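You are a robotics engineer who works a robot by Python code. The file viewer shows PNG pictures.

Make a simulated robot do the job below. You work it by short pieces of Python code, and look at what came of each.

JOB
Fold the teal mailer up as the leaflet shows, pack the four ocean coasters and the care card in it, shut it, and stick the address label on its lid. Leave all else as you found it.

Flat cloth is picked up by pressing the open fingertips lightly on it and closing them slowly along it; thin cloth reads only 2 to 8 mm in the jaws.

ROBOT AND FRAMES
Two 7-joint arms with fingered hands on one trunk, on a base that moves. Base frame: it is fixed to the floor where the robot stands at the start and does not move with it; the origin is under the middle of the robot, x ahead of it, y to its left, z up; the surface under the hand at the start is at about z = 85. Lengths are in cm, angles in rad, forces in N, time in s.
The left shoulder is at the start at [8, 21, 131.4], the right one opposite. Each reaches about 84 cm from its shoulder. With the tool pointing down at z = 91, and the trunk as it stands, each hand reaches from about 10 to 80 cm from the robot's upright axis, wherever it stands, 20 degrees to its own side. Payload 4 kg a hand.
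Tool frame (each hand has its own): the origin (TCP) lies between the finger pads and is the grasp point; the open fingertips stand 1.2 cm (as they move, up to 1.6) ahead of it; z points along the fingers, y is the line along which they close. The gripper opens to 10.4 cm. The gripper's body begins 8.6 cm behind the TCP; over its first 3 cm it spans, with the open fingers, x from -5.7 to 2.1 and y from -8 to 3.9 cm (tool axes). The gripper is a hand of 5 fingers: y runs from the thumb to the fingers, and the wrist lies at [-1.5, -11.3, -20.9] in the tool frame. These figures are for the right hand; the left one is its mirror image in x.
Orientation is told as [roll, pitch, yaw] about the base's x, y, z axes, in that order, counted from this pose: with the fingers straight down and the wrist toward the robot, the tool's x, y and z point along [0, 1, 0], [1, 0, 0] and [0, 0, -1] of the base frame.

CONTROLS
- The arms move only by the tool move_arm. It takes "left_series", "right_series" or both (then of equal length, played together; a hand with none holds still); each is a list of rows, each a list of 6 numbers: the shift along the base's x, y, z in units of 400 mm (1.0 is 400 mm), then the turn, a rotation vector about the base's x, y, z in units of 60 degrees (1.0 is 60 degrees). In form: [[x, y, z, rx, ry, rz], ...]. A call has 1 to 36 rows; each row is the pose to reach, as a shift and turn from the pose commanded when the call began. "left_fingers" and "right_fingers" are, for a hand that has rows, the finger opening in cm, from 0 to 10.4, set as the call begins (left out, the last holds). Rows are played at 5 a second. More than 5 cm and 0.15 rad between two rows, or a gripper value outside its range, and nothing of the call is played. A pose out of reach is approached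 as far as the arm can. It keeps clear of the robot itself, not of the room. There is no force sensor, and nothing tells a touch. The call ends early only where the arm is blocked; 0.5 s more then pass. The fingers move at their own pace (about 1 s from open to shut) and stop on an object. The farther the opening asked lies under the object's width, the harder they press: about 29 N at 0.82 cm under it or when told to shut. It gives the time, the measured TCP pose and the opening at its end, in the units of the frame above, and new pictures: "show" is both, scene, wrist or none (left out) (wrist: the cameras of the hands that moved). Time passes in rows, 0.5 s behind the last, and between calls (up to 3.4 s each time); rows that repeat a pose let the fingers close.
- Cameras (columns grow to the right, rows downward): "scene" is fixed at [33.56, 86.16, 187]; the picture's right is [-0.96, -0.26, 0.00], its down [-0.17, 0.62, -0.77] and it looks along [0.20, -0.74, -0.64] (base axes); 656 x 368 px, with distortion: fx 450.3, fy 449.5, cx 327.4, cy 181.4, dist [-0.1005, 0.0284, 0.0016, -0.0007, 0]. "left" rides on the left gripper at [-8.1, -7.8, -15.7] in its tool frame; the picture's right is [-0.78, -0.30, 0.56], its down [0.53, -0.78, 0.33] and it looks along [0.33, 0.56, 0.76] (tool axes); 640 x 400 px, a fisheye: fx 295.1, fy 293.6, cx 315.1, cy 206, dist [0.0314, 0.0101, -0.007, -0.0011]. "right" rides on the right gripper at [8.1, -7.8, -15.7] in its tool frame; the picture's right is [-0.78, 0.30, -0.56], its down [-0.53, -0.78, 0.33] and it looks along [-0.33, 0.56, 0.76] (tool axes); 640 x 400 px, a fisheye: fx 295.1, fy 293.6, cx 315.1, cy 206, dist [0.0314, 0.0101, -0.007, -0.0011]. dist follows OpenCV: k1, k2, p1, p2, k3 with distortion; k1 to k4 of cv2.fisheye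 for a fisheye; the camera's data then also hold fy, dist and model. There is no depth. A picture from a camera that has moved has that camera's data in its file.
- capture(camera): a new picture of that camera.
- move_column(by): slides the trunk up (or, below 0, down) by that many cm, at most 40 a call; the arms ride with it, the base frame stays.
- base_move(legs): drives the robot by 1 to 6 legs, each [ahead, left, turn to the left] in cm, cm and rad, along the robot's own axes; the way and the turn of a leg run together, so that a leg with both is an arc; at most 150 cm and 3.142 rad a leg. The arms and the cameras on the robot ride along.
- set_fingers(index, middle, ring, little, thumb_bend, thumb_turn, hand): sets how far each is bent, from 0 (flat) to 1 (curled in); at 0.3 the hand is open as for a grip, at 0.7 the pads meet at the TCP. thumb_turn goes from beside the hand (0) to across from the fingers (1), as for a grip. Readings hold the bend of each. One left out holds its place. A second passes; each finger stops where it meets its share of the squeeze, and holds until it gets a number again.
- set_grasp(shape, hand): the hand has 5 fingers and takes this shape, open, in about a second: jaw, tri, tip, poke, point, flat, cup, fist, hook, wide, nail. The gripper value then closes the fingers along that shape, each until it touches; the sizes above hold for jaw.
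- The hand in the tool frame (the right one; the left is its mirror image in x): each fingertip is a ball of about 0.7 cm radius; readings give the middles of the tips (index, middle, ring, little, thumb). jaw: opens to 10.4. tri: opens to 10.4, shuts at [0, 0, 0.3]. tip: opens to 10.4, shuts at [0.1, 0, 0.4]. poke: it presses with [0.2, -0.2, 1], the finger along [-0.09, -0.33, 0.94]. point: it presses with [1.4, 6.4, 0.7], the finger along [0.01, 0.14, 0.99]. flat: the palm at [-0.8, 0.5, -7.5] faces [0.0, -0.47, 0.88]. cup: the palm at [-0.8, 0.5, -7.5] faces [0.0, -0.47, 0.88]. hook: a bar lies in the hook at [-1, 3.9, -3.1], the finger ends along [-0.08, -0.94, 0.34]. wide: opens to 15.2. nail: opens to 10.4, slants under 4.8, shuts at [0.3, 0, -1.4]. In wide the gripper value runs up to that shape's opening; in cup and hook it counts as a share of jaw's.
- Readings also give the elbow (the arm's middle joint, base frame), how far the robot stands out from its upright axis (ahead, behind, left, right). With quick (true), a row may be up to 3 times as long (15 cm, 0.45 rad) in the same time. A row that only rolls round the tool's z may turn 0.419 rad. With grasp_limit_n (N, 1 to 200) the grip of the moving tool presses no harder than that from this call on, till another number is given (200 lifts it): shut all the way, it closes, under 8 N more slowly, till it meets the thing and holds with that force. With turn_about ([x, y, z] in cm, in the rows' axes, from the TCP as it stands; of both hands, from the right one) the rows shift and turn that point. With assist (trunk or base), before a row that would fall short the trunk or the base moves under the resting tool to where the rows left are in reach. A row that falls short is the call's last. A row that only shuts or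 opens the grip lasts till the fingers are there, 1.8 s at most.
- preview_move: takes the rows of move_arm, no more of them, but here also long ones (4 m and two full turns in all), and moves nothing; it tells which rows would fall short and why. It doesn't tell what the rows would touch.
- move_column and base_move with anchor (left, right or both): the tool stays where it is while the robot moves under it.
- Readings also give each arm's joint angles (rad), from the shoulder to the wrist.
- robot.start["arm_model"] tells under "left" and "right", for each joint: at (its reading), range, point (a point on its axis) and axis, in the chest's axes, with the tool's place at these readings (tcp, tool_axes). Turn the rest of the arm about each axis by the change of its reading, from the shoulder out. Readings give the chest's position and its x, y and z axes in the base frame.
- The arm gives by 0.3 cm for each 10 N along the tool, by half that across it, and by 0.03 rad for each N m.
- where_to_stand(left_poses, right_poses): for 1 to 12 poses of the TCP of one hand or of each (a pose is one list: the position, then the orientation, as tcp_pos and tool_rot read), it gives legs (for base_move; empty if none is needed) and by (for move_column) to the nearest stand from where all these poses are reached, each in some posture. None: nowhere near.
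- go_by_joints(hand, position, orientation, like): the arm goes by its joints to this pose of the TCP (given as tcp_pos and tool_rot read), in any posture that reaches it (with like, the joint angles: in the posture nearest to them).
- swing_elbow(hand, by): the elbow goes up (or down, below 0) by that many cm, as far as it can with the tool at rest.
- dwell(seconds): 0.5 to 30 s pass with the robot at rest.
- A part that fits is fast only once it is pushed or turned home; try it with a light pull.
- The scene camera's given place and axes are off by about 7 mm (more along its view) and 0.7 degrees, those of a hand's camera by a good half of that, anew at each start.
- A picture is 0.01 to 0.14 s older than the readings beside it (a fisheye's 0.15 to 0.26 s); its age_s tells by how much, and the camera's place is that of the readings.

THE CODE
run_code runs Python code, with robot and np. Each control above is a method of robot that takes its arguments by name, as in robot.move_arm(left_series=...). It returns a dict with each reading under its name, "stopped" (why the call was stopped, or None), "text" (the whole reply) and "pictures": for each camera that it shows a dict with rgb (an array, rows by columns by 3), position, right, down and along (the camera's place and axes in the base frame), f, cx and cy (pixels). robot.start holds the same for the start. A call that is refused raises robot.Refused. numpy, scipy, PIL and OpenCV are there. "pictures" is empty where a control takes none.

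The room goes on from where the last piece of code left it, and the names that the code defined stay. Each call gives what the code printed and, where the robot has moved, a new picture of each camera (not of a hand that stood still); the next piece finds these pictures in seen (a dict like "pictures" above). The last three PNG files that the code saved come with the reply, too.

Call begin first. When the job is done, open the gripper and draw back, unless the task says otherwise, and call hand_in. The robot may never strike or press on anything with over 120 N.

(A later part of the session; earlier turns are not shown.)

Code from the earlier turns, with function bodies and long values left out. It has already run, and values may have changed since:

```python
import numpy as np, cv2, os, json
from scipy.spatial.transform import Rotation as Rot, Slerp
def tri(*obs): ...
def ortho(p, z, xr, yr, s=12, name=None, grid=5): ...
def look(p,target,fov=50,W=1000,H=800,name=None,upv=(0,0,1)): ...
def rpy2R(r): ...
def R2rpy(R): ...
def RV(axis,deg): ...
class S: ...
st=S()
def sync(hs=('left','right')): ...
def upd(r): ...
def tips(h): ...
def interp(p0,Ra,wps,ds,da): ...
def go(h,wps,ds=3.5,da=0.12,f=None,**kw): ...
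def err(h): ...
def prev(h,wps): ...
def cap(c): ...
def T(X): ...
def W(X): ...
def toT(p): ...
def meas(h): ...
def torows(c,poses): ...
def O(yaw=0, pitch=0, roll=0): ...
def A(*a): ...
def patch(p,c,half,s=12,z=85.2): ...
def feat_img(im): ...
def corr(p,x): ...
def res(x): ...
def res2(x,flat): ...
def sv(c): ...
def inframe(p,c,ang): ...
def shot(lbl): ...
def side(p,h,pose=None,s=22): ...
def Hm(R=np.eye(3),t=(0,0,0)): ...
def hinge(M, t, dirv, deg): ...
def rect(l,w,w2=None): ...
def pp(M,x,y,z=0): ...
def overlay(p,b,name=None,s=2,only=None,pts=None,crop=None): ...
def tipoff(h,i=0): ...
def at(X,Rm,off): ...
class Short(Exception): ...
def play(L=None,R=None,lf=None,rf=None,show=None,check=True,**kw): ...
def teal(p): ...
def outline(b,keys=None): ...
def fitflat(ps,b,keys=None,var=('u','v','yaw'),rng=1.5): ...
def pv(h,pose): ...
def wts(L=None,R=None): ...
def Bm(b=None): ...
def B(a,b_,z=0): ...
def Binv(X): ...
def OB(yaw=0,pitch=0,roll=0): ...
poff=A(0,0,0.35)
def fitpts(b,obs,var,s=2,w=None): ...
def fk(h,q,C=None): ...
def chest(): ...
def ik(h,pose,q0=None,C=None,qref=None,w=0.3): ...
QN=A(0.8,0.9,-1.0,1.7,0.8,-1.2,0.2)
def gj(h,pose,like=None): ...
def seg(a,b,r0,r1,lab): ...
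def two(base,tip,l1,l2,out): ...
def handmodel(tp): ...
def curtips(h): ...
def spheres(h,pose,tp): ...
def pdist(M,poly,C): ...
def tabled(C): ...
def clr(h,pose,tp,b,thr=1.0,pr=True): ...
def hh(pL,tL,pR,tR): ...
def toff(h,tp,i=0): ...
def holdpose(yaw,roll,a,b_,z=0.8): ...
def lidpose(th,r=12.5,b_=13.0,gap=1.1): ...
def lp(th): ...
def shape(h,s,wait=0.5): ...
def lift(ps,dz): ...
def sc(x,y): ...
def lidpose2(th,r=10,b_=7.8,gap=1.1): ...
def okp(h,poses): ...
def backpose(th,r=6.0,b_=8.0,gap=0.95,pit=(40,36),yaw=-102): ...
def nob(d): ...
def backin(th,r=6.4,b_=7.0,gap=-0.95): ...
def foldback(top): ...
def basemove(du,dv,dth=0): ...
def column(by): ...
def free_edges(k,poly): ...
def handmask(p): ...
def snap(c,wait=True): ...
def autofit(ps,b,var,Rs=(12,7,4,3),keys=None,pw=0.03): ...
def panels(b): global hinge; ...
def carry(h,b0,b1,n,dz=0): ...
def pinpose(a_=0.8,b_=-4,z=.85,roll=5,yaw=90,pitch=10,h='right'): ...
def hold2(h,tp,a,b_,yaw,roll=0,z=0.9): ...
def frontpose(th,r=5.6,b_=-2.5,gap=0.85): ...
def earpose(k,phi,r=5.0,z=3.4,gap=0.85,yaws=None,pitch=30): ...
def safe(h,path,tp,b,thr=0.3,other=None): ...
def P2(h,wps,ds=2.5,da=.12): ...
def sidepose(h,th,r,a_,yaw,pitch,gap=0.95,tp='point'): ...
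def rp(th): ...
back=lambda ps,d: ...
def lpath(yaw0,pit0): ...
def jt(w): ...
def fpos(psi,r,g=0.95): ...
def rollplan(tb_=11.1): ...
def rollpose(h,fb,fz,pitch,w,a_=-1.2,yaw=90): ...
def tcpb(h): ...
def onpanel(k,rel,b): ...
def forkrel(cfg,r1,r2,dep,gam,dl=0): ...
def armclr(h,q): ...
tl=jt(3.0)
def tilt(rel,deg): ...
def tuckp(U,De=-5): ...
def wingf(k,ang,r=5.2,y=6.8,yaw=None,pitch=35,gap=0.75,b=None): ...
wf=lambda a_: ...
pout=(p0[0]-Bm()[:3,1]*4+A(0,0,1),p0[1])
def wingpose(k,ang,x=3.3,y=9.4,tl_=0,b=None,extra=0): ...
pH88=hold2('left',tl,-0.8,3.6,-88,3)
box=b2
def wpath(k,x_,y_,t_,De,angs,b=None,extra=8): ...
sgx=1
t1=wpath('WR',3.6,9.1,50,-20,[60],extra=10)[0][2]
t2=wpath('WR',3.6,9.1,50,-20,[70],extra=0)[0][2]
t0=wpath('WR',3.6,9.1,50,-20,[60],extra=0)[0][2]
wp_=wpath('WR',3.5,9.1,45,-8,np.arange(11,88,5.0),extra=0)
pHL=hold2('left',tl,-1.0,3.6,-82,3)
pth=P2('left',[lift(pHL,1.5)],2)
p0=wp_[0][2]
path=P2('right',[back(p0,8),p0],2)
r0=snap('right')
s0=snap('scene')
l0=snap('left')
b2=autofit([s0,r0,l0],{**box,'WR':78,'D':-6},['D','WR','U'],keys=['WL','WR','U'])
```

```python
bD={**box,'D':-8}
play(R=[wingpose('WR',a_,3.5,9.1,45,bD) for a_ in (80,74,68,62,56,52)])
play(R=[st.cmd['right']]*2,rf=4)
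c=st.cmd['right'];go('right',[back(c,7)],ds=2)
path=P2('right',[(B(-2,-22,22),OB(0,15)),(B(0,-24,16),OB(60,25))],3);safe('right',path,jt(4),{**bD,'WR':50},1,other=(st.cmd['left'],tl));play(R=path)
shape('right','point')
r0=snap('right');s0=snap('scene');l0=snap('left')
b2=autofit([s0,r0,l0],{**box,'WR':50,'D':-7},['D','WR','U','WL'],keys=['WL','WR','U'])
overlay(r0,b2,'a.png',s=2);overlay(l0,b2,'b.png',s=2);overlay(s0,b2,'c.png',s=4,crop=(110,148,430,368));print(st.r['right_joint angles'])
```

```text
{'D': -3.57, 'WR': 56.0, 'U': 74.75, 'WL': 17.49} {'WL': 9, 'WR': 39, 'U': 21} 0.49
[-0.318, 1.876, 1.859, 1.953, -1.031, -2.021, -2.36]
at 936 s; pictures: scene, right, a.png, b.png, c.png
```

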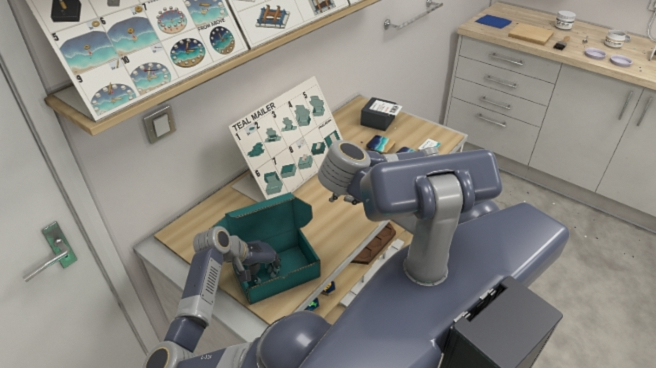

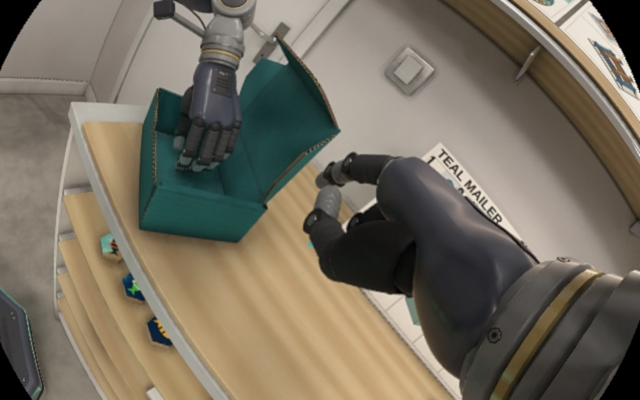

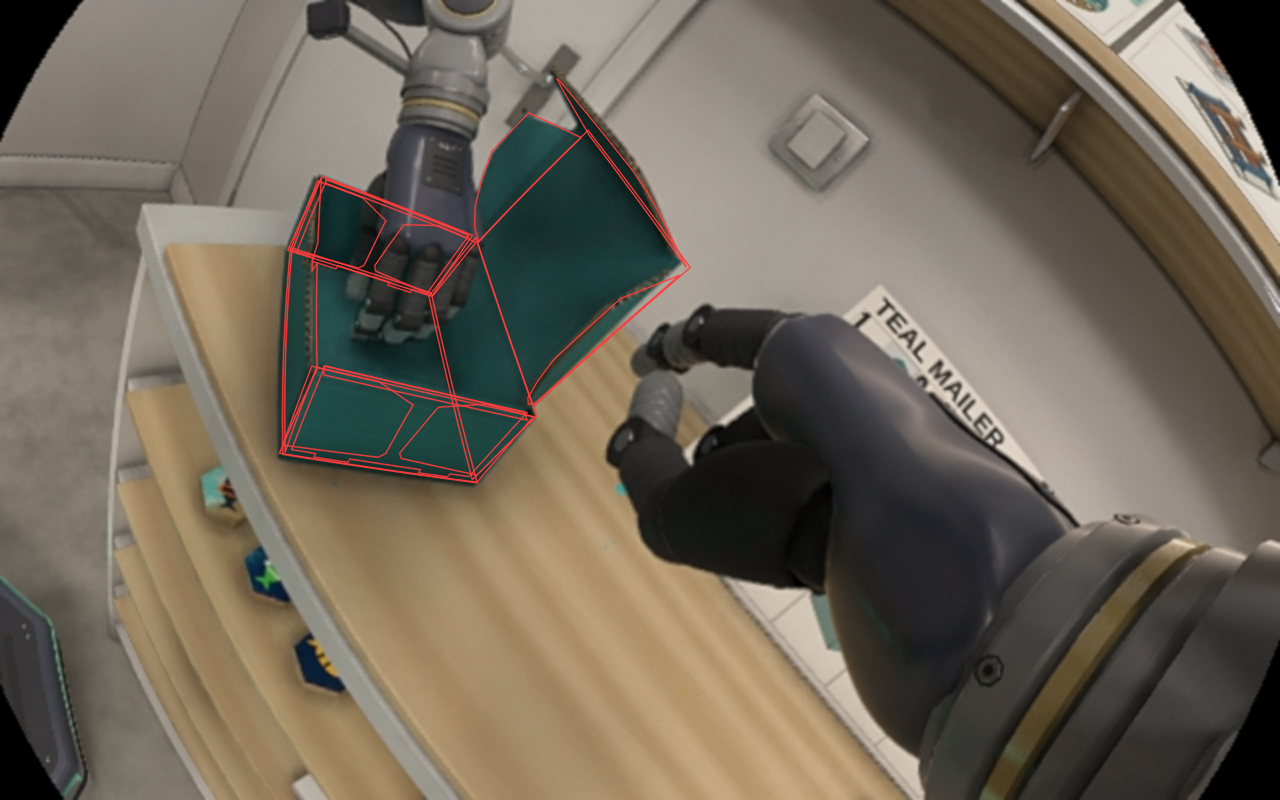

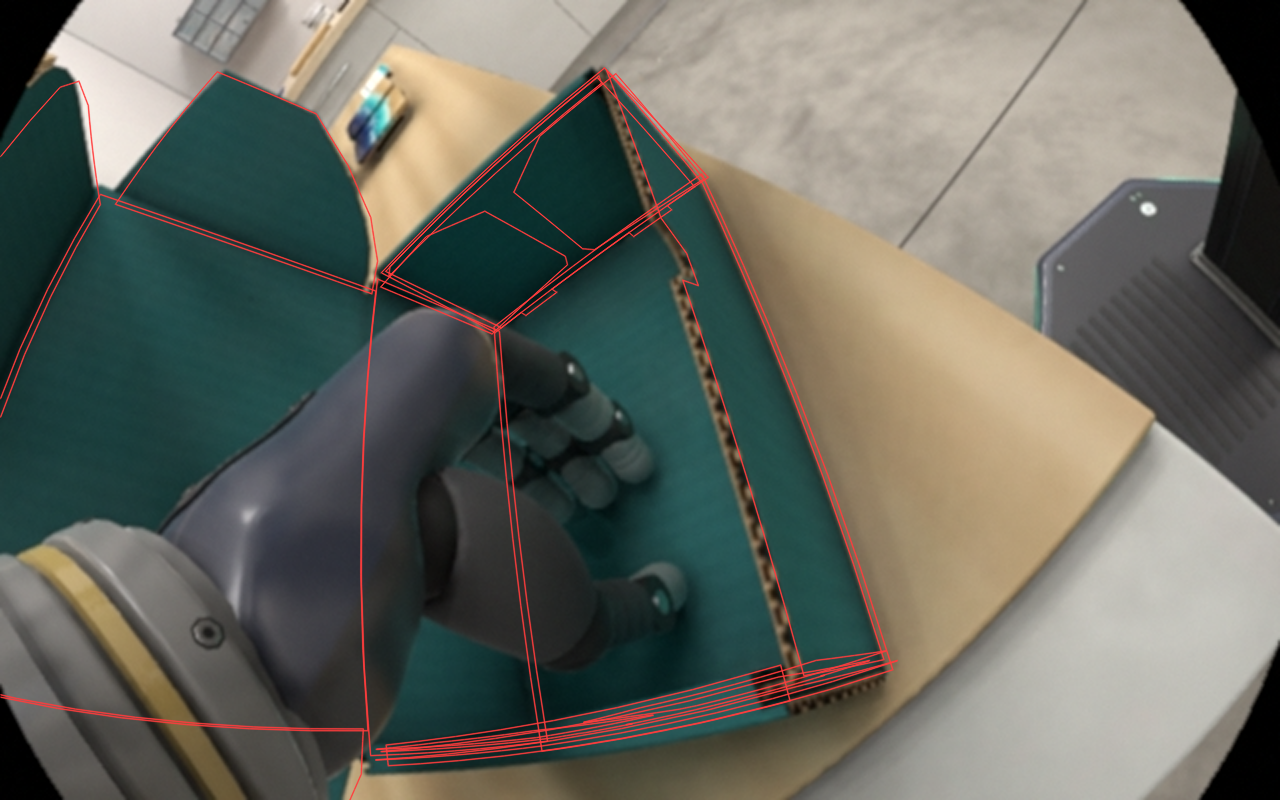

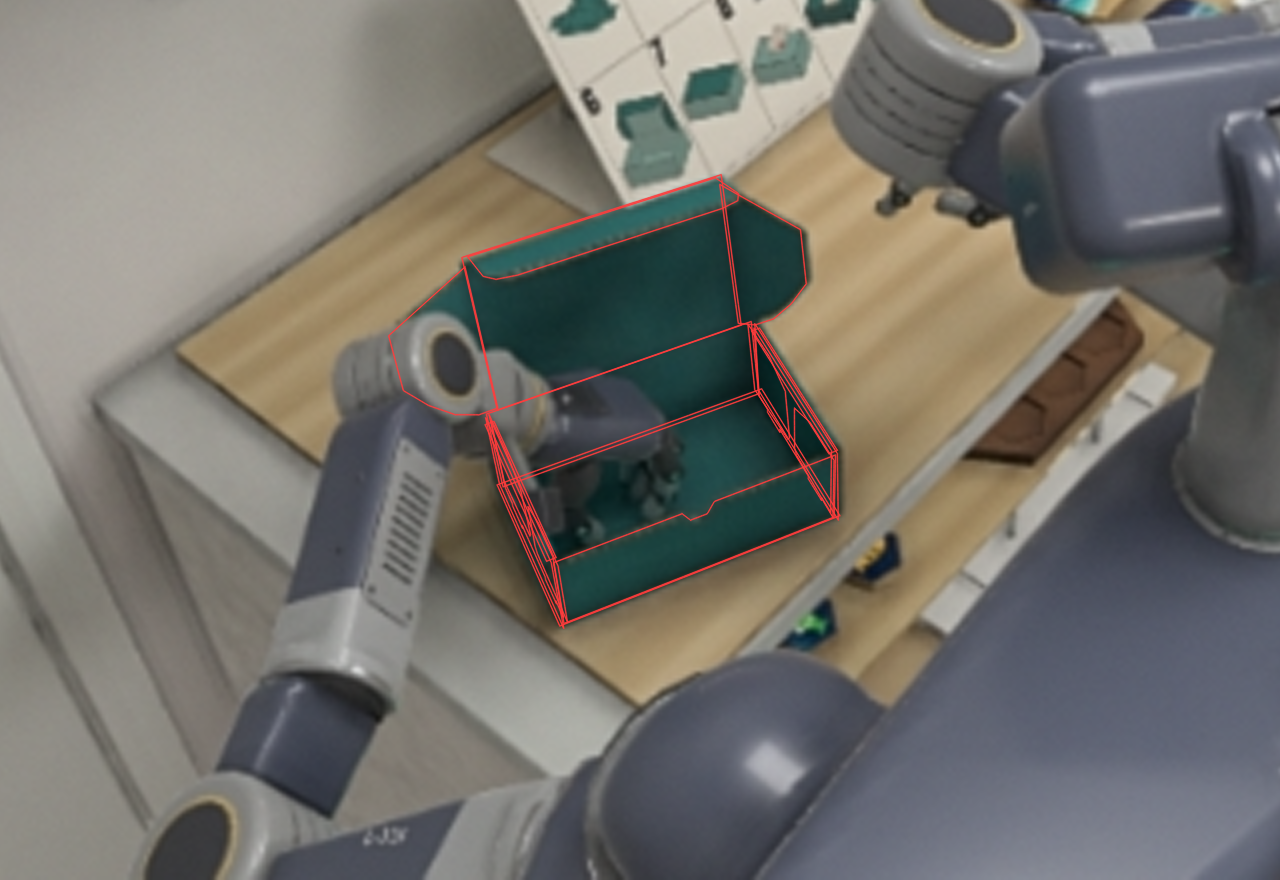

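```python
box.update(WR=55,D=-3,U=70,WL=12)
print(T(st.r['right_elbow']),QN)
for tgt in [(A(50,2,114),O(10,15)),(A(48,5,114),O(0,10)),(A(52,0,112),O(30,15))]:
    print(okp('right',P2('right',[tgt],3)))
# what would a joint-space blend do?
def blend(h,q1,q0=None,n=12):
    q0=np.array(st.r[h+'_joint angles']) if q0 is None else q0
    for s_ in np.linspace(0,1,n):
        p_,R_,Pj=fk(h,q0+(q1-q0)*s_,chest());print(round(s_,2),p_.round(0),Pj[3].round(0),Pj[5].round(0))
tgt=(A(50,2,114),O(10,15))
qa=ik('right',tgt)[0];qb=ik('right',tgt,QN if not isinstance(QN,dict) else QN['right'])[0];print(qa.round(2),qb.round(2));blend('right',qb,qa)
```

```text
[ 40.98  29.91 128.15] [ 0.8  0.9 -1.   1.7  0.8 -1.2  0.2]
every row is in reach
every row is in reach
every row is in reach
[-0.22  2.07  1.53  1.66 -1.18 -1.79 -1.76] [ 1.14  1.23 -0.6   1.66  1.35 -1.62 -0.19]
0.0 [ 50.   2. 114.] [ 39.  27. 132.] [ 34.  -2. 131.]
0.09 [ 48.  -6. 119.] [ 40.  24. 130.] [ 29.  -4. 134.]
0.18 [ 45. -12. 126.] [ 41.  20. 128.] [ 26.  -4. 138.]
0.27 [ 42. -15. 132.] [ 40.  16. 125.] [ 23.  -3. 140.]
0.36 [ 41. -15. 138.] [ 39.  12. 123.] [ 22.  -1. 143.]
0.45 [ 41. -14. 142.] [ 38.   9. 120.] [ 22.   0. 144.]
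0.55 [ 43. -11. 143.] [ 35.   6. 118.] [ 24.   2. 145.]
0.64 [ 47.  -9. 141.] [ 32.   3. 115.] [ 26.   2. 145.]
0.73 [ 50.  -6. 136.] [ 29.   1. 113.] [ 28.   2. 143.]
0.82 [ 51.  -4. 129.] [ 25.  -1. 111.] [ 31.   1. 140.]
0.91 [ 52.  -1. 121.] [ 21.  -2. 109.] [ 33.  -1. 136.]
1.0 [ 50.   2. 114.] [ 17.  -2. 107.] [ 34.  -2. 131.]
at 936 s; pictures: scene
```

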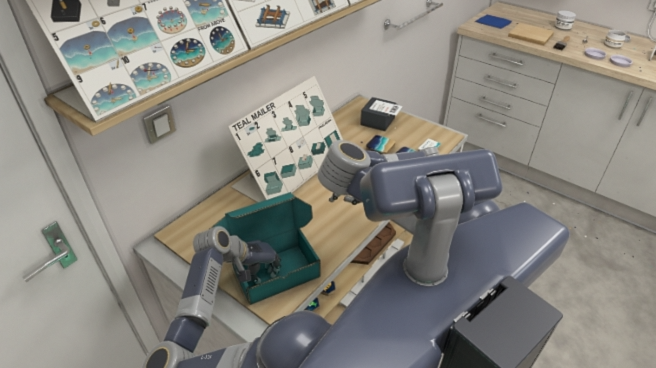

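```python
play(R=P2('right',[tgt],3))
qa=np.array(st.r['right_joint angles']);print(qa,T(st.r['right_elbow']))
qs=[];q=qa
for s_ in np.linspace(0,1,13)[1:]:
    q,e,el=ik('right',tgt,q,qref=qa+(qb-qa)*s_);qs.append(q);print(q.round(2),round(e,2),el[3].round(0))
```

```text
[-0.21  1.99  1.46  1.66 -1.1  -1.87 -1.73] [ 40.32  26.84 130.51]
[-0.19  1.86  1.35  1.66 -0.95 -1.98 -1.65] 0.0 [ 42.  26. 126.]
[-0.19  1.83  1.33  1.66 -0.92 -2.   -1.63] 0.0 [ 42.  26. 125.]
[-0.19  1.83  1.33  1.66 -0.92 -2.   -1.63] 0.0 [ 42.  26. 125.]
[-0.19  1.83  1.33  1.66 -0.92 -2.   -1.63] 0.0 [ 42.  26. 125.]
[-0.19  1.83  1.33  1.66 -0.92 -2.   -1.63] 0.0 [ 42.  26. 125.]
[-0.19  1.83  1.33  1.66 -0.92 -2.   -1.63] 0.01 [ 42.  26. 125.]
[-0.19  1.83  1.33  1.66 -0.92 -2.   -1.63] 0.01 [ 42.  26. 125.]
[-0.19  1.83  1.33  1.66 -0.92 -2.   -1.63] 0.01 [ 42.  26. 125.]
[-0.19  1.83  1.33  1.66 -0.92 -2.   -1.63] 0.01 [ 42.  26. 125.]
[-0.19  1.83  1.33  1.66 -0.92 -2.   -1.63] 0.01 [ 42.  26. 125.]
[-0.19  1.83  1.33  1.66 -0.92 -2.   -1.63] 0.01 [ 42.  26. 125.]
[-0.19  1.83  1.33  1.66 -0.92 -2.   -1.63] 0.01 [ 42.  26. 125.]
at 938 s; pictures: scene, right
```

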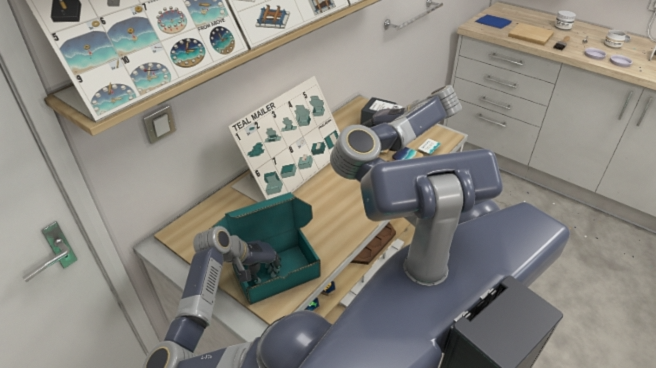

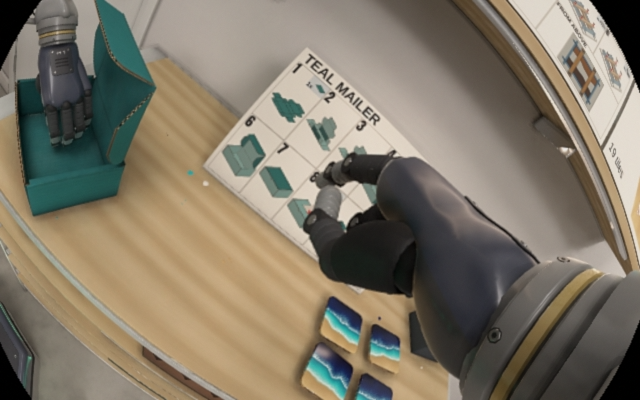

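```python
for s_ in (0.25,0.5,0.75,1.0):
    q=qa+(qb-qa)*s_;p_,R_,_=fk('right',q,chest())
    gj('right',(p_,R_),q)
sync(['right'])
print(err('left'))
```

```text
Traceback (most recent call last):
  File "code136", line 3, in <module>
    gj('right',(p_,R_),q)
    ~~^^^^^^^^^^^^^^^^^^^
  File "code41", line 5, in gj
    r=upd(robot.go_by_joints(**a));st.cmd[h]=(np.array(pose[0],float),pose[1]);e=err(h)
          ~~~~~~~~~~~~~~~~~~^^^^^
Refused: it found no way there; nothing moved
at 938 s; pictures: scene
```

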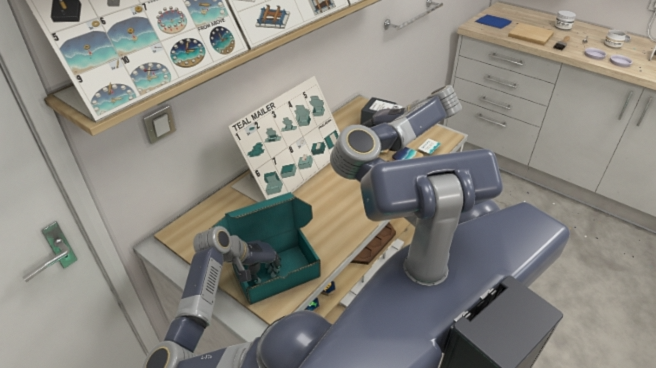

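```python
for tg in [(A(55,-8,120),O(-30,50)),(A(52,-10,122),O(-45,60))]:
    pth=P2('right',[tg],3);print(okp('right',pth));q=qa
    for p_ in pth: q=ik('right',p_,q)[0]
    q1=q;q2=ik('right',tg,QN)[0];print(q1.round(2),q2.round(2))
    for s_ in np.linspace(0,1,7)[1:]:
        q,e,el=ik('right',tg,q,qref=q1+(q2-q1)*s_);print('   ',q.round(2),round(e,2),el[3].round(0))
```

```text
every row is in reach
[-0.37  1.95  1.6   1.88 -0.36 -1.18 -1.7 ] [ 1.11  0.98 -0.65  1.88  0.46 -1.05  0.3 ]
    [-0.35  1.64  1.37  1.88 -0.24 -1.28 -1.38] 0.0 [ 42.  31. 120.]
    [-0.23  1.3   1.09  1.88 -0.07 -1.33 -1.01] 0.0 [ 41.  27. 109.]
    [ 0.02  1.01  0.72  1.88  0.11 -1.32 -0.63] 0.01 [ 37.  21. 101.]
    [ 0.38  0.86  0.25  1.88  0.26 -1.26 -0.29] 0.02 [30. 14. 97.]
    [ 0.84  0.86 -0.3   1.88  0.39 -1.15  0.05] 0.0 [23.  6. 97.]
    [ 1.11  0.98 -0.65  1.88  0.46 -1.05  0.3 ] 0.0 [ 17.   2. 100.]
every row is in reach
[-0.5   1.84  1.57  1.98 -0.02 -0.95 -1.79] [ 1.04  0.85 -0.63  1.98 -0.02 -1.03  0.47]
    [-0.46  1.53  1.37  1.98 -0.04 -0.96 -1.41] 0.0 [ 42.  34. 117.]
    [-0.34  1.18  1.09  1.98 -0.05 -0.98 -0.96] 0.0 [ 40.  30. 106.]
    [-0.08  0.9   0.73  1.98 -0.05 -1.   -0.53] 0.01 [35. 24. 98.]
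    [ 0.38  0.74  0.15  1.98 -0.04 -1.02 -0.09] 0.0 [28. 15. 95.]
    [ 0.74  0.75 -0.27  1.98 -0.03 -1.02  0.2 ] 0.0 [23. 10. 95.]
    [ 1.04  0.85 -0.63  1.98 -0.02 -1.03  0.47] 0.0 [18.  5. 97.]
at 938 s; pictures: scene
```

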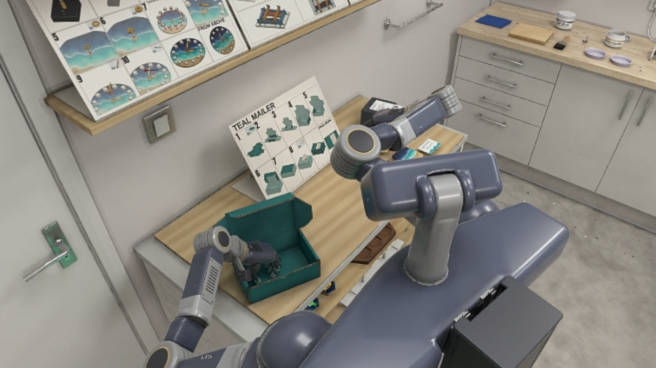

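```python
tg=(A(55,-8,120),O(-30,50))
play(R=P2('right',[tg],3))
q1=np.array(st.r['right_joint angles']);q2=ik('right',tg,QN)[0];q=q1;print(q1)
for s_ in (0.33,0.66,1.0):
    q=ik('right',tg,q,qref=q1+(q2-q1)*s_)[0]
    try: gj('right',tg,q)
    except robot.Refused as e:
        print('refused',e);r=upd(robot.swing_elbow(hand='right',by=-15));print(r['right_joint angles'],T(r['right_elbow']))
print(err('left'))
```

```text
[-0.37  1.85  1.52  1.89 -0.32 -1.23 -1.6 ]
gj (array([ 0.13, -0.01, -0.06]), array([-0.1 , -0.03,  0.3 ])) [-0.365, 1.772, 1.464, 1.885, -0.288, -1.255, -1.518] [ 41.97  31.48 124.14]
gj (array([ 0.01, -0.11, -0.02]), array([-0.16, -0.2 ,  0.12])) [-0.353, 1.677, 1.412, 1.888, -0.239, -1.278, -1.435] [ 42.51  30.8  121.36]
refused it found no way there; nothing moved
[-0.164, 1.204, 0.993, 1.887, -0.007, -1.347, -0.899] [ 40.96  25.11 106.65]
(array([-0.05,  0.01,  0.86]), array([ 0.42, -0.41,  0.12]))
at 943 s; pictures: scene, right
```

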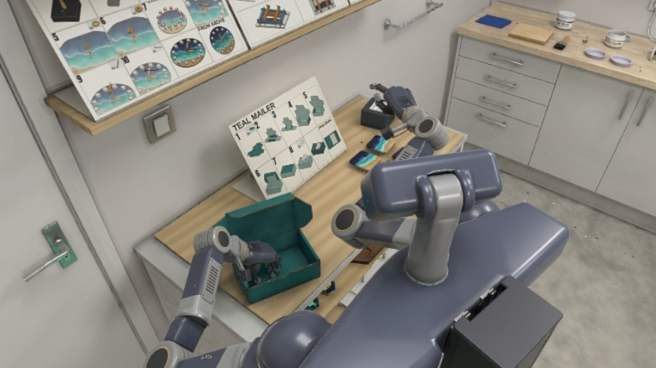

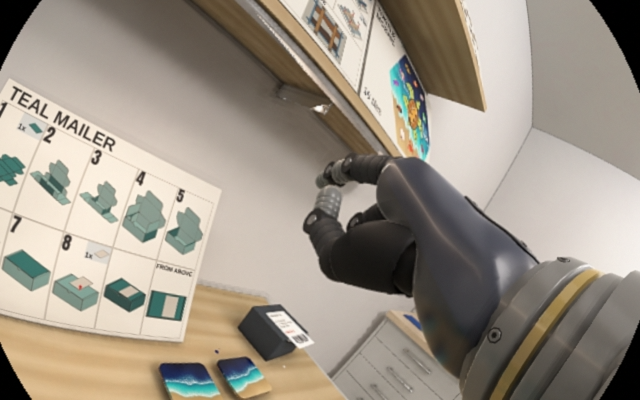

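```python
r=upd(robot.swing_elbow(hand='right',by=-15));print(r['right_joint angles'],T(r['right_elbow']))
try: gj('right',tg,q2)
except robot.Refused as e: print('refused',e)
play(R=P2('right',[(A(52,0,113),O(20,30))],3));print(st.r['right_joint angles'],T(st.r['right_elbow']))
```

```text
[0.469, 0.838, 0.157, 1.885, 0.297, -1.248, -0.236] [29.1  12.29 96.65]
gj (array([0.1 , 0.1 , 0.09]), array([ 0.05, -0.05, -0.04])) [1.564, 1.81, -1.489, 1.887, 0.34, -0.621, 1.497] [  4.4   -2.09 125.15]
[1.381, 1.244, -0.902, 1.539, 1.813, -1.203, -0.581] [ 10.    -2.21 107.74]
at 952 s; pictures: scene, right
```

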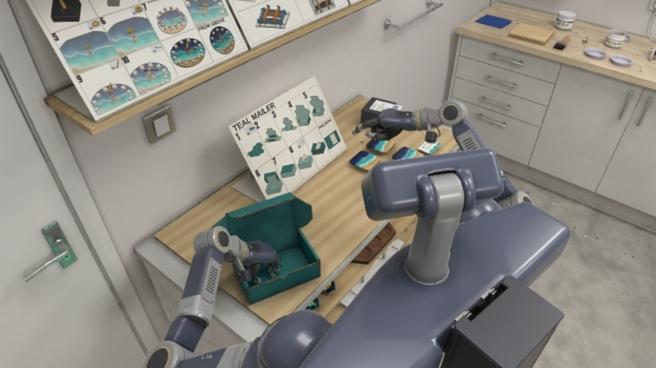

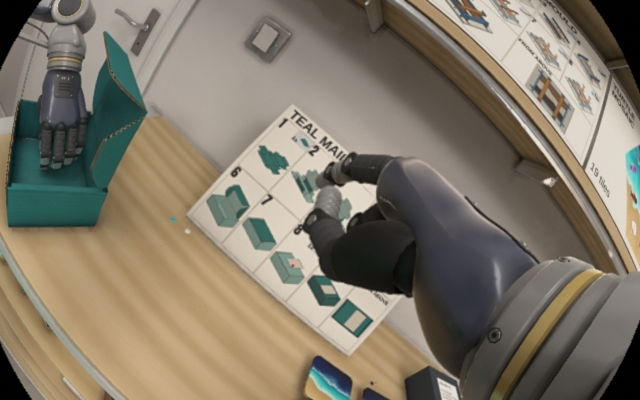

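```python
wf=lambda a_:wingf('WR',a_,r=5.0,y=7.3,yaw=(100,75),pitch=28)
p0=wf(38);pout=(p0[0]-Bm()[:3,1]*4+A(0,0,1),p0[1])
path=P2('right',[(pout[0]-Bm()[:3,1]*4-Bm()[:3,0]*2+A(0,0,3),OB(80,28)),pout,p0],3)
safe('right',path,'point',box,0.3)
play(R=path)
print([clr('right',wf(a_),'point',{**box,'WR':a_},0.6) for a_ in (60,90,117)],hh(st.cmd['left'],tl,wf(117),'point'))
play(R=[wf(a_) for a_ in np.linspace(46,117,11)])
r0=snap('right');s0=snap('scene');l0=snap('left')
b2=autofit([s0,r0,l0],{**box,'WR':116,'D':0},['D','WR'],keys=['WL','WR','U'])
overlay(r0,b2,'a.png',s=2);overlay(l0,b2,'b.png',s=2)
play(R=[wf(a_) for a_ in (105,92,78,65)]);c=st.cmd['right'];go('right',[(c[0]-Bm()[:3,1]*5-Bm()[:3,0]*3+A(0,0,3),OB(70,25))],ds=2)
r0=snap('right');s0=snap('scene');l0=snap('left')
b2=autofit([s0,r0,l0],{**box,'WR':83,'D':0},['D','WR'],keys=['WL','WR','U'])
overlay(s0,b2,'c.png',s=4,crop=(110,148,430,368))
```

```text
[{'WR:index_tip': 0.0, 'WR:index': 0.3}, {'WR:index_tip': 0.0, 'WR:index': 0.5}, {'WR:index_tip': 0.0, 'WR:index': 0.6}] (9.3, 'palm', 'index_tip')
{'D': -2.52, 'WR': 124.89} {'WL': 13, 'U': 26, 'WR': 13} 0.53
{'D': -1.11, 'WR': 90.47} {'WL': 12, 'WR': 32, 'U': 24} 0.26
at 963 s; pictures: scene, right, a.png, b.png, c.png
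```

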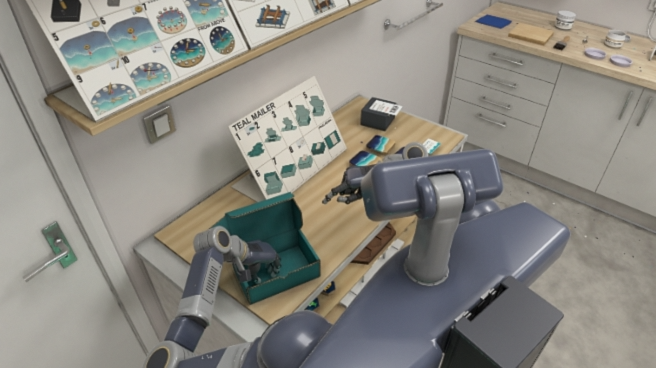

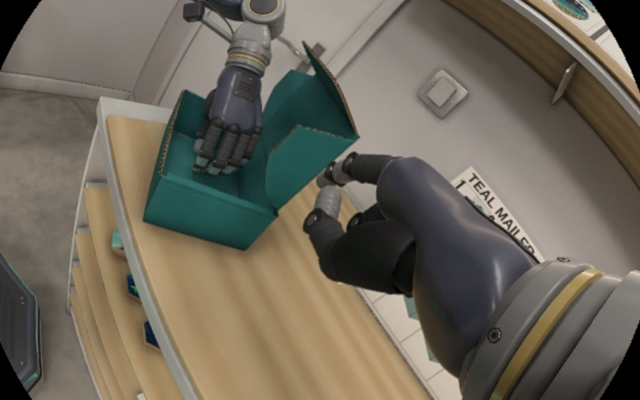

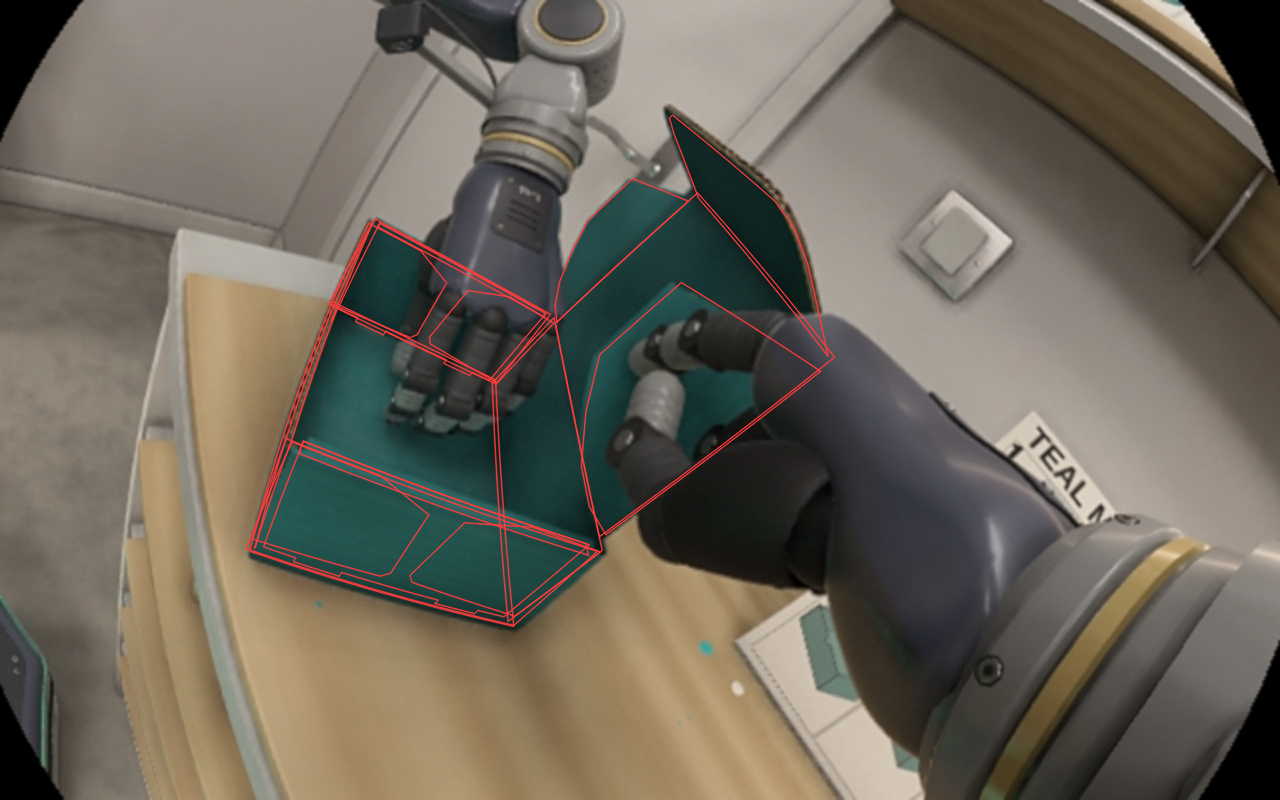

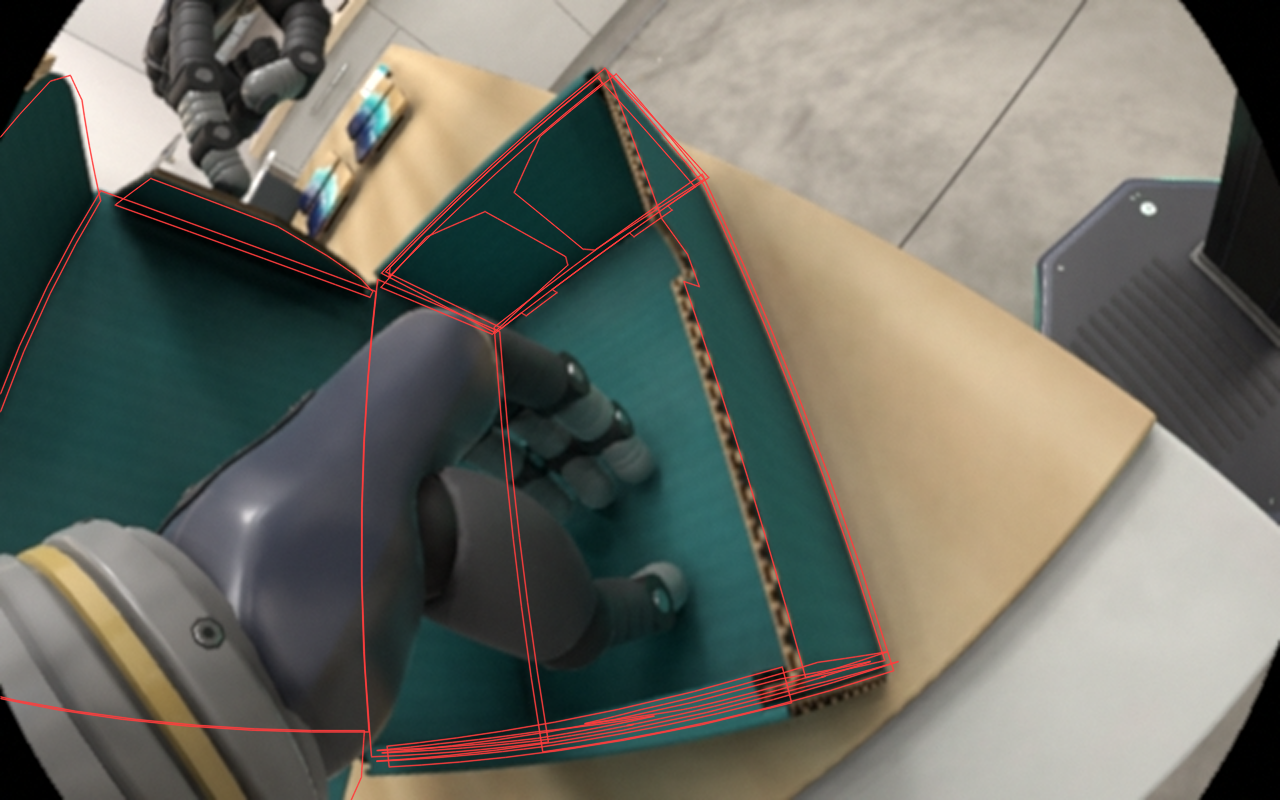

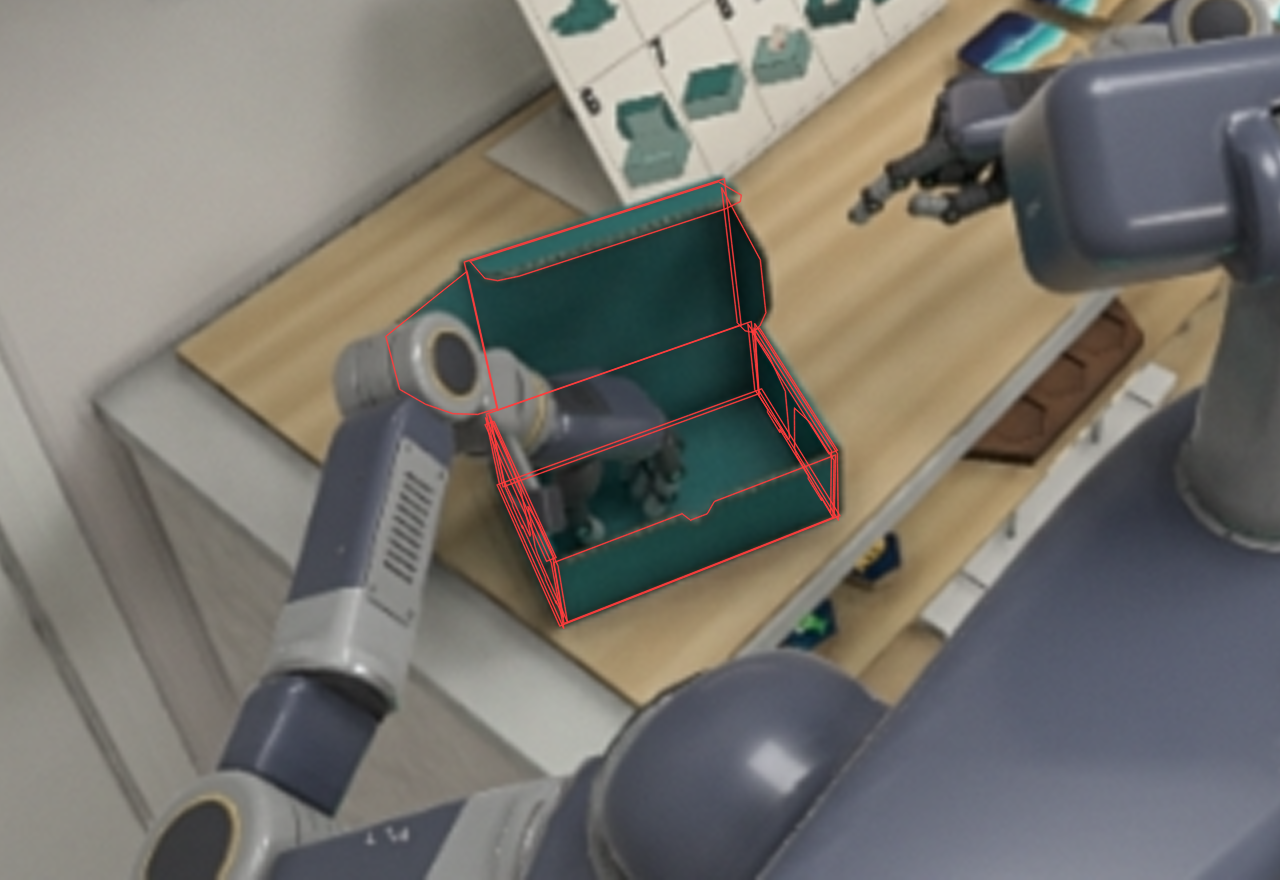

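```python
box.update(WR=88,D=-1.3,U=69)
go('left',[lift(pHL,2),(lift(pHL,10)[0]-Bm()[:3,0]*1,pHL[1]),(B(-5,14,17),OB(-50,10)),(B(-2,19,21),OB(-20,15))],ds=2.5)
shape('right','jaw');play(R=[st.cmd['right']]*2,rf=3.0);tr=jt(3.0)
r0=snap('right');s0=snap('scene');l0=snap('left')
b2=autofit([s0,r0,l0],box,['D','WR','WL','U'],keys=['WL','WR','U'])
overlay(l0,b2,'a.png',s=2)
wp_=wpath('WL',3.5,9.1,45,-8,np.arange(b2['WL'],82,5.0),b=b2,extra=0)
for a_,b_,yw in [(-1.5,-3,40),(-1.5,-3,55),(-1.5,-2.5,30)]:
    p_=hold2('right',tr,a_,b_,yw,2)
    print(a_,b_,yw,{k:v for k,v in nob(clr('right',p_,tr,b2,2)).items() if k[:4] not in('base','tabl')},pv('right',p_),min(hh(x[2],'shut',p_,tr)[0] for x in wp_))
q=None
for a_,bb,p_ in wp_[::2]:
    q,e,el=ik('left',p_,q);print(round(a_),q.round(1),el[3].round(0),{k:v for k,v in clr('left',p_,'shut',bb,1.5).items() if k[:3]!='WL:'})
```

```text
{'D': -2.6, 'WR': 88.63, 'WL': 12.44, 'U': 71.7} {'WL': 43, 'WR': 31, 'U': 23} 0.42
-1.5 -3 40 {'F:thumb_tip': 1.7, 'F:thumb': 0.8, 'K:little': 1.9, 'WR:palm': 1.8} every row is in reach 10.6
-1.5 -3 55 {'F:thumb': 1.5, 'K:little': 1.8, 'K:little_tip': 2.0, 'D:little': 1.9, 'WR:palm': 1.3} every row is in reach 11.5
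-1.5 -2.5 30 {'F:thumb_tip': 1.4, 'F:thumb': 0.5} every row is in reach 9.3
12 [ 0.7  1.2 -1.1  1.4  1.3 -1.2  0.8] [ 46.  81. 106.] {}
22 [ 0.8  1.2 -1.1  1.6  1.1 -1.2  1.1] [ 45.  82. 106.] {}
32 [ 0.8  1.2 -1.1  1.7  0.9 -1.2  1.4] [ 46.  82. 106.] {}
42 [ 0.7  1.2 -1.2  1.8  0.8 -1.4  1.6] [ 47.  80. 106.] {}
52 [ 0.6  1.2 -1.2  1.8  0.6 -1.5  1.9] [ 48.  78. 107.] {}
62 [ 0.5  1.2 -1.2  1.8  0.5 -1.7  2.1] [ 50.  76. 108.] {}
72 [ 0.4  1.3 -1.2  1.7  0.5 -1.9  2.2] [ 51.  72. 109.] {'U:thumb': 1.1}
at 973 s; pictures: scene, right, left, a.png
```

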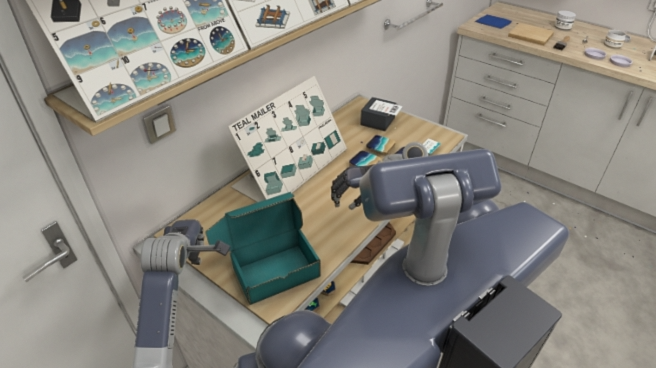

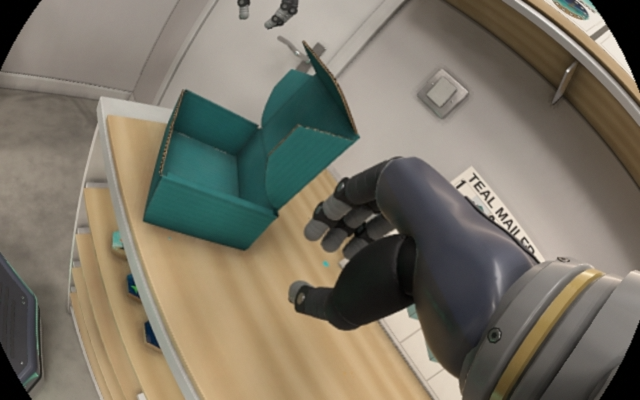

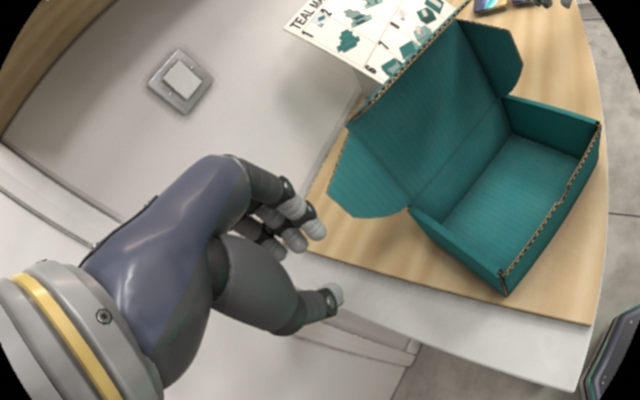

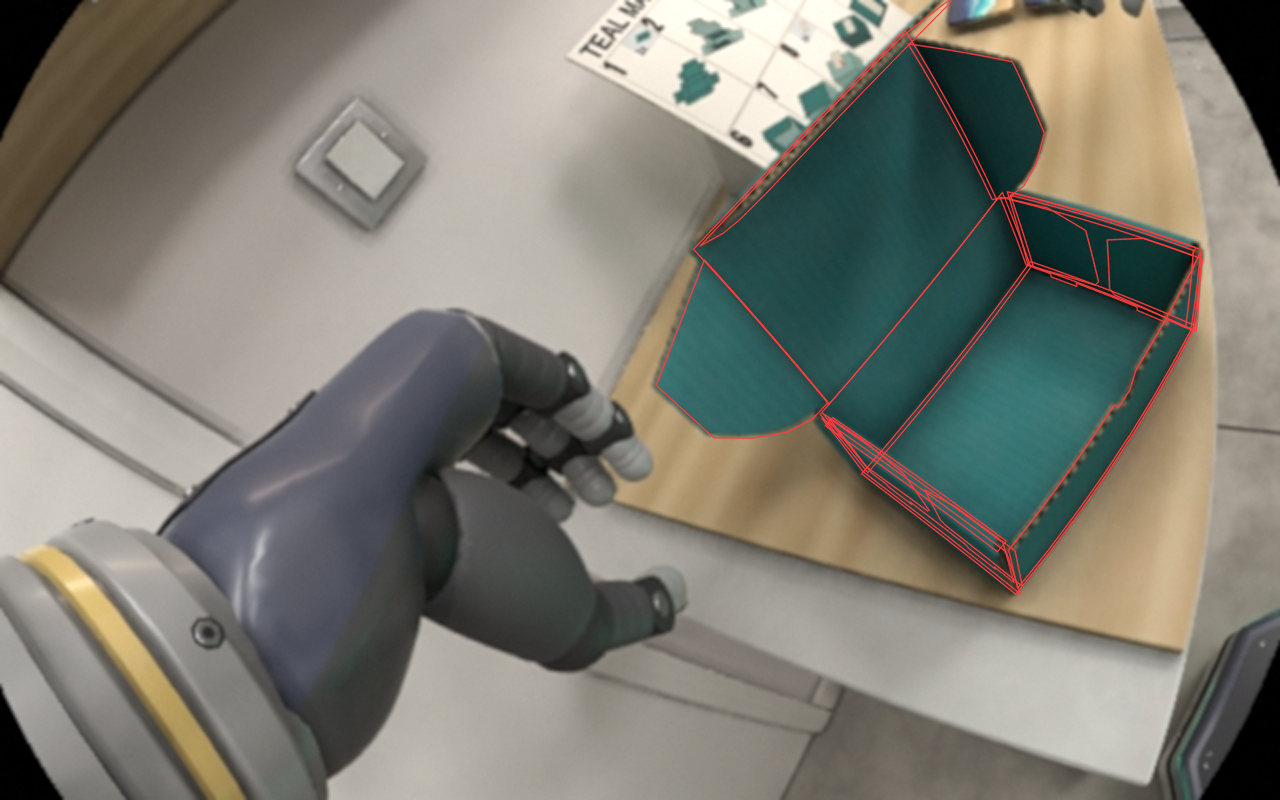

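```python
box=b2
pH=hold2('right',tr,-1.6,-2.7,50,2)
pth=P2('right',[(B(-8,-14,15),pH[1]),(lift(pH,10.5)[0]-Bm()[:3,0]*3,pH[1]),(lift(pH,7.5)[0]-Bm()[:3,0]*.6,pH[1]),lift(pH,1.5)],2)
safe('right',pth,tr,box,0.3,other=(st.cmd['left'],tl))
play(R=pth);go('right',[lift(pH,-0.75)],ds=0.8);print(err('right'))
wp_=wpath('WL',3.5,9.1,47,-8,np.linspace(box['WL'],78,14),extra=0)
p0=wp_[0][2]
path=P2('left',[back(p0,8),p0],2)
safe('left',path,jt(4),box,0.5,other=(st.cmd['right'],tr))
play(L=path,lf=4)
play(L=[p0]*2,lf=0,grasp_limit_n=28)
print(st.r['left_gripper_width'],err('left'),okp('left',[x[2] for x in wp_[1:]]))
play(L=[x[2] for x in wp_[1:]])
print(err('left'),st.r['left_joint angles'])
r0=snap('right');overlay(r0,wp_[-1][1],'a.png',s=2)
bD={**box,'D':-8}
play(L=[wingpose('WL',a_,3.5,9.1,47,bD) for a_ in (72,66,60,54,48)])
play(L=[st.cmd['left']]*2,lf=4)
c=st.cmd['left'];go('left',[back(c,7)],ds=2)
path=P2('left',[back(wingpose('WL',15,3.5,9.1,47,bD),9),(B(0,24,16),OB(-60,25))],3);safe('left',path,jt(4),{**bD,'WL':48},1,other=(st.cmd['right'],tr));play(L=path)
shape('left','point')
r0=snap('right');s0=snap('scene');l0=snap('left')
b2=autofit([s0,r0,l0],{**box,'WL':48,'D':-4},['D','WL'],keys=['WL','WR','U'])
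overlay(l0,b2,'b.png',s=2);overlay(s0,b2,'c.png',s=4,crop=(110,148,430,368));print(st.r['left_joint angles'])
```

```text
(array([-0.02, -0.06,  0.79]), array([ 0.06,  0.1 , -0.13]))
0.01 (array([-0.26,  0.04, -0.23]), array([-0.04, -0.24, -0.26])) every row is in reach
(array([-0.08,  0.07, -0.17]), array([ 0.16, -0.25, -0.16])) [0.339, 1.318, -1.279, 1.696, 0.473, -1.93, 2.358]
{'D': -3.87, 'WL': 46.38} {'WL': 18, 'WR': 18, 'U': 24} 0.71
[0.881, 1.065, -0.756, 1.21, 1.766, -1.59, -1.086]
at 1000 s; pictures: scene, right, left, a.png, b.png, c.png
```

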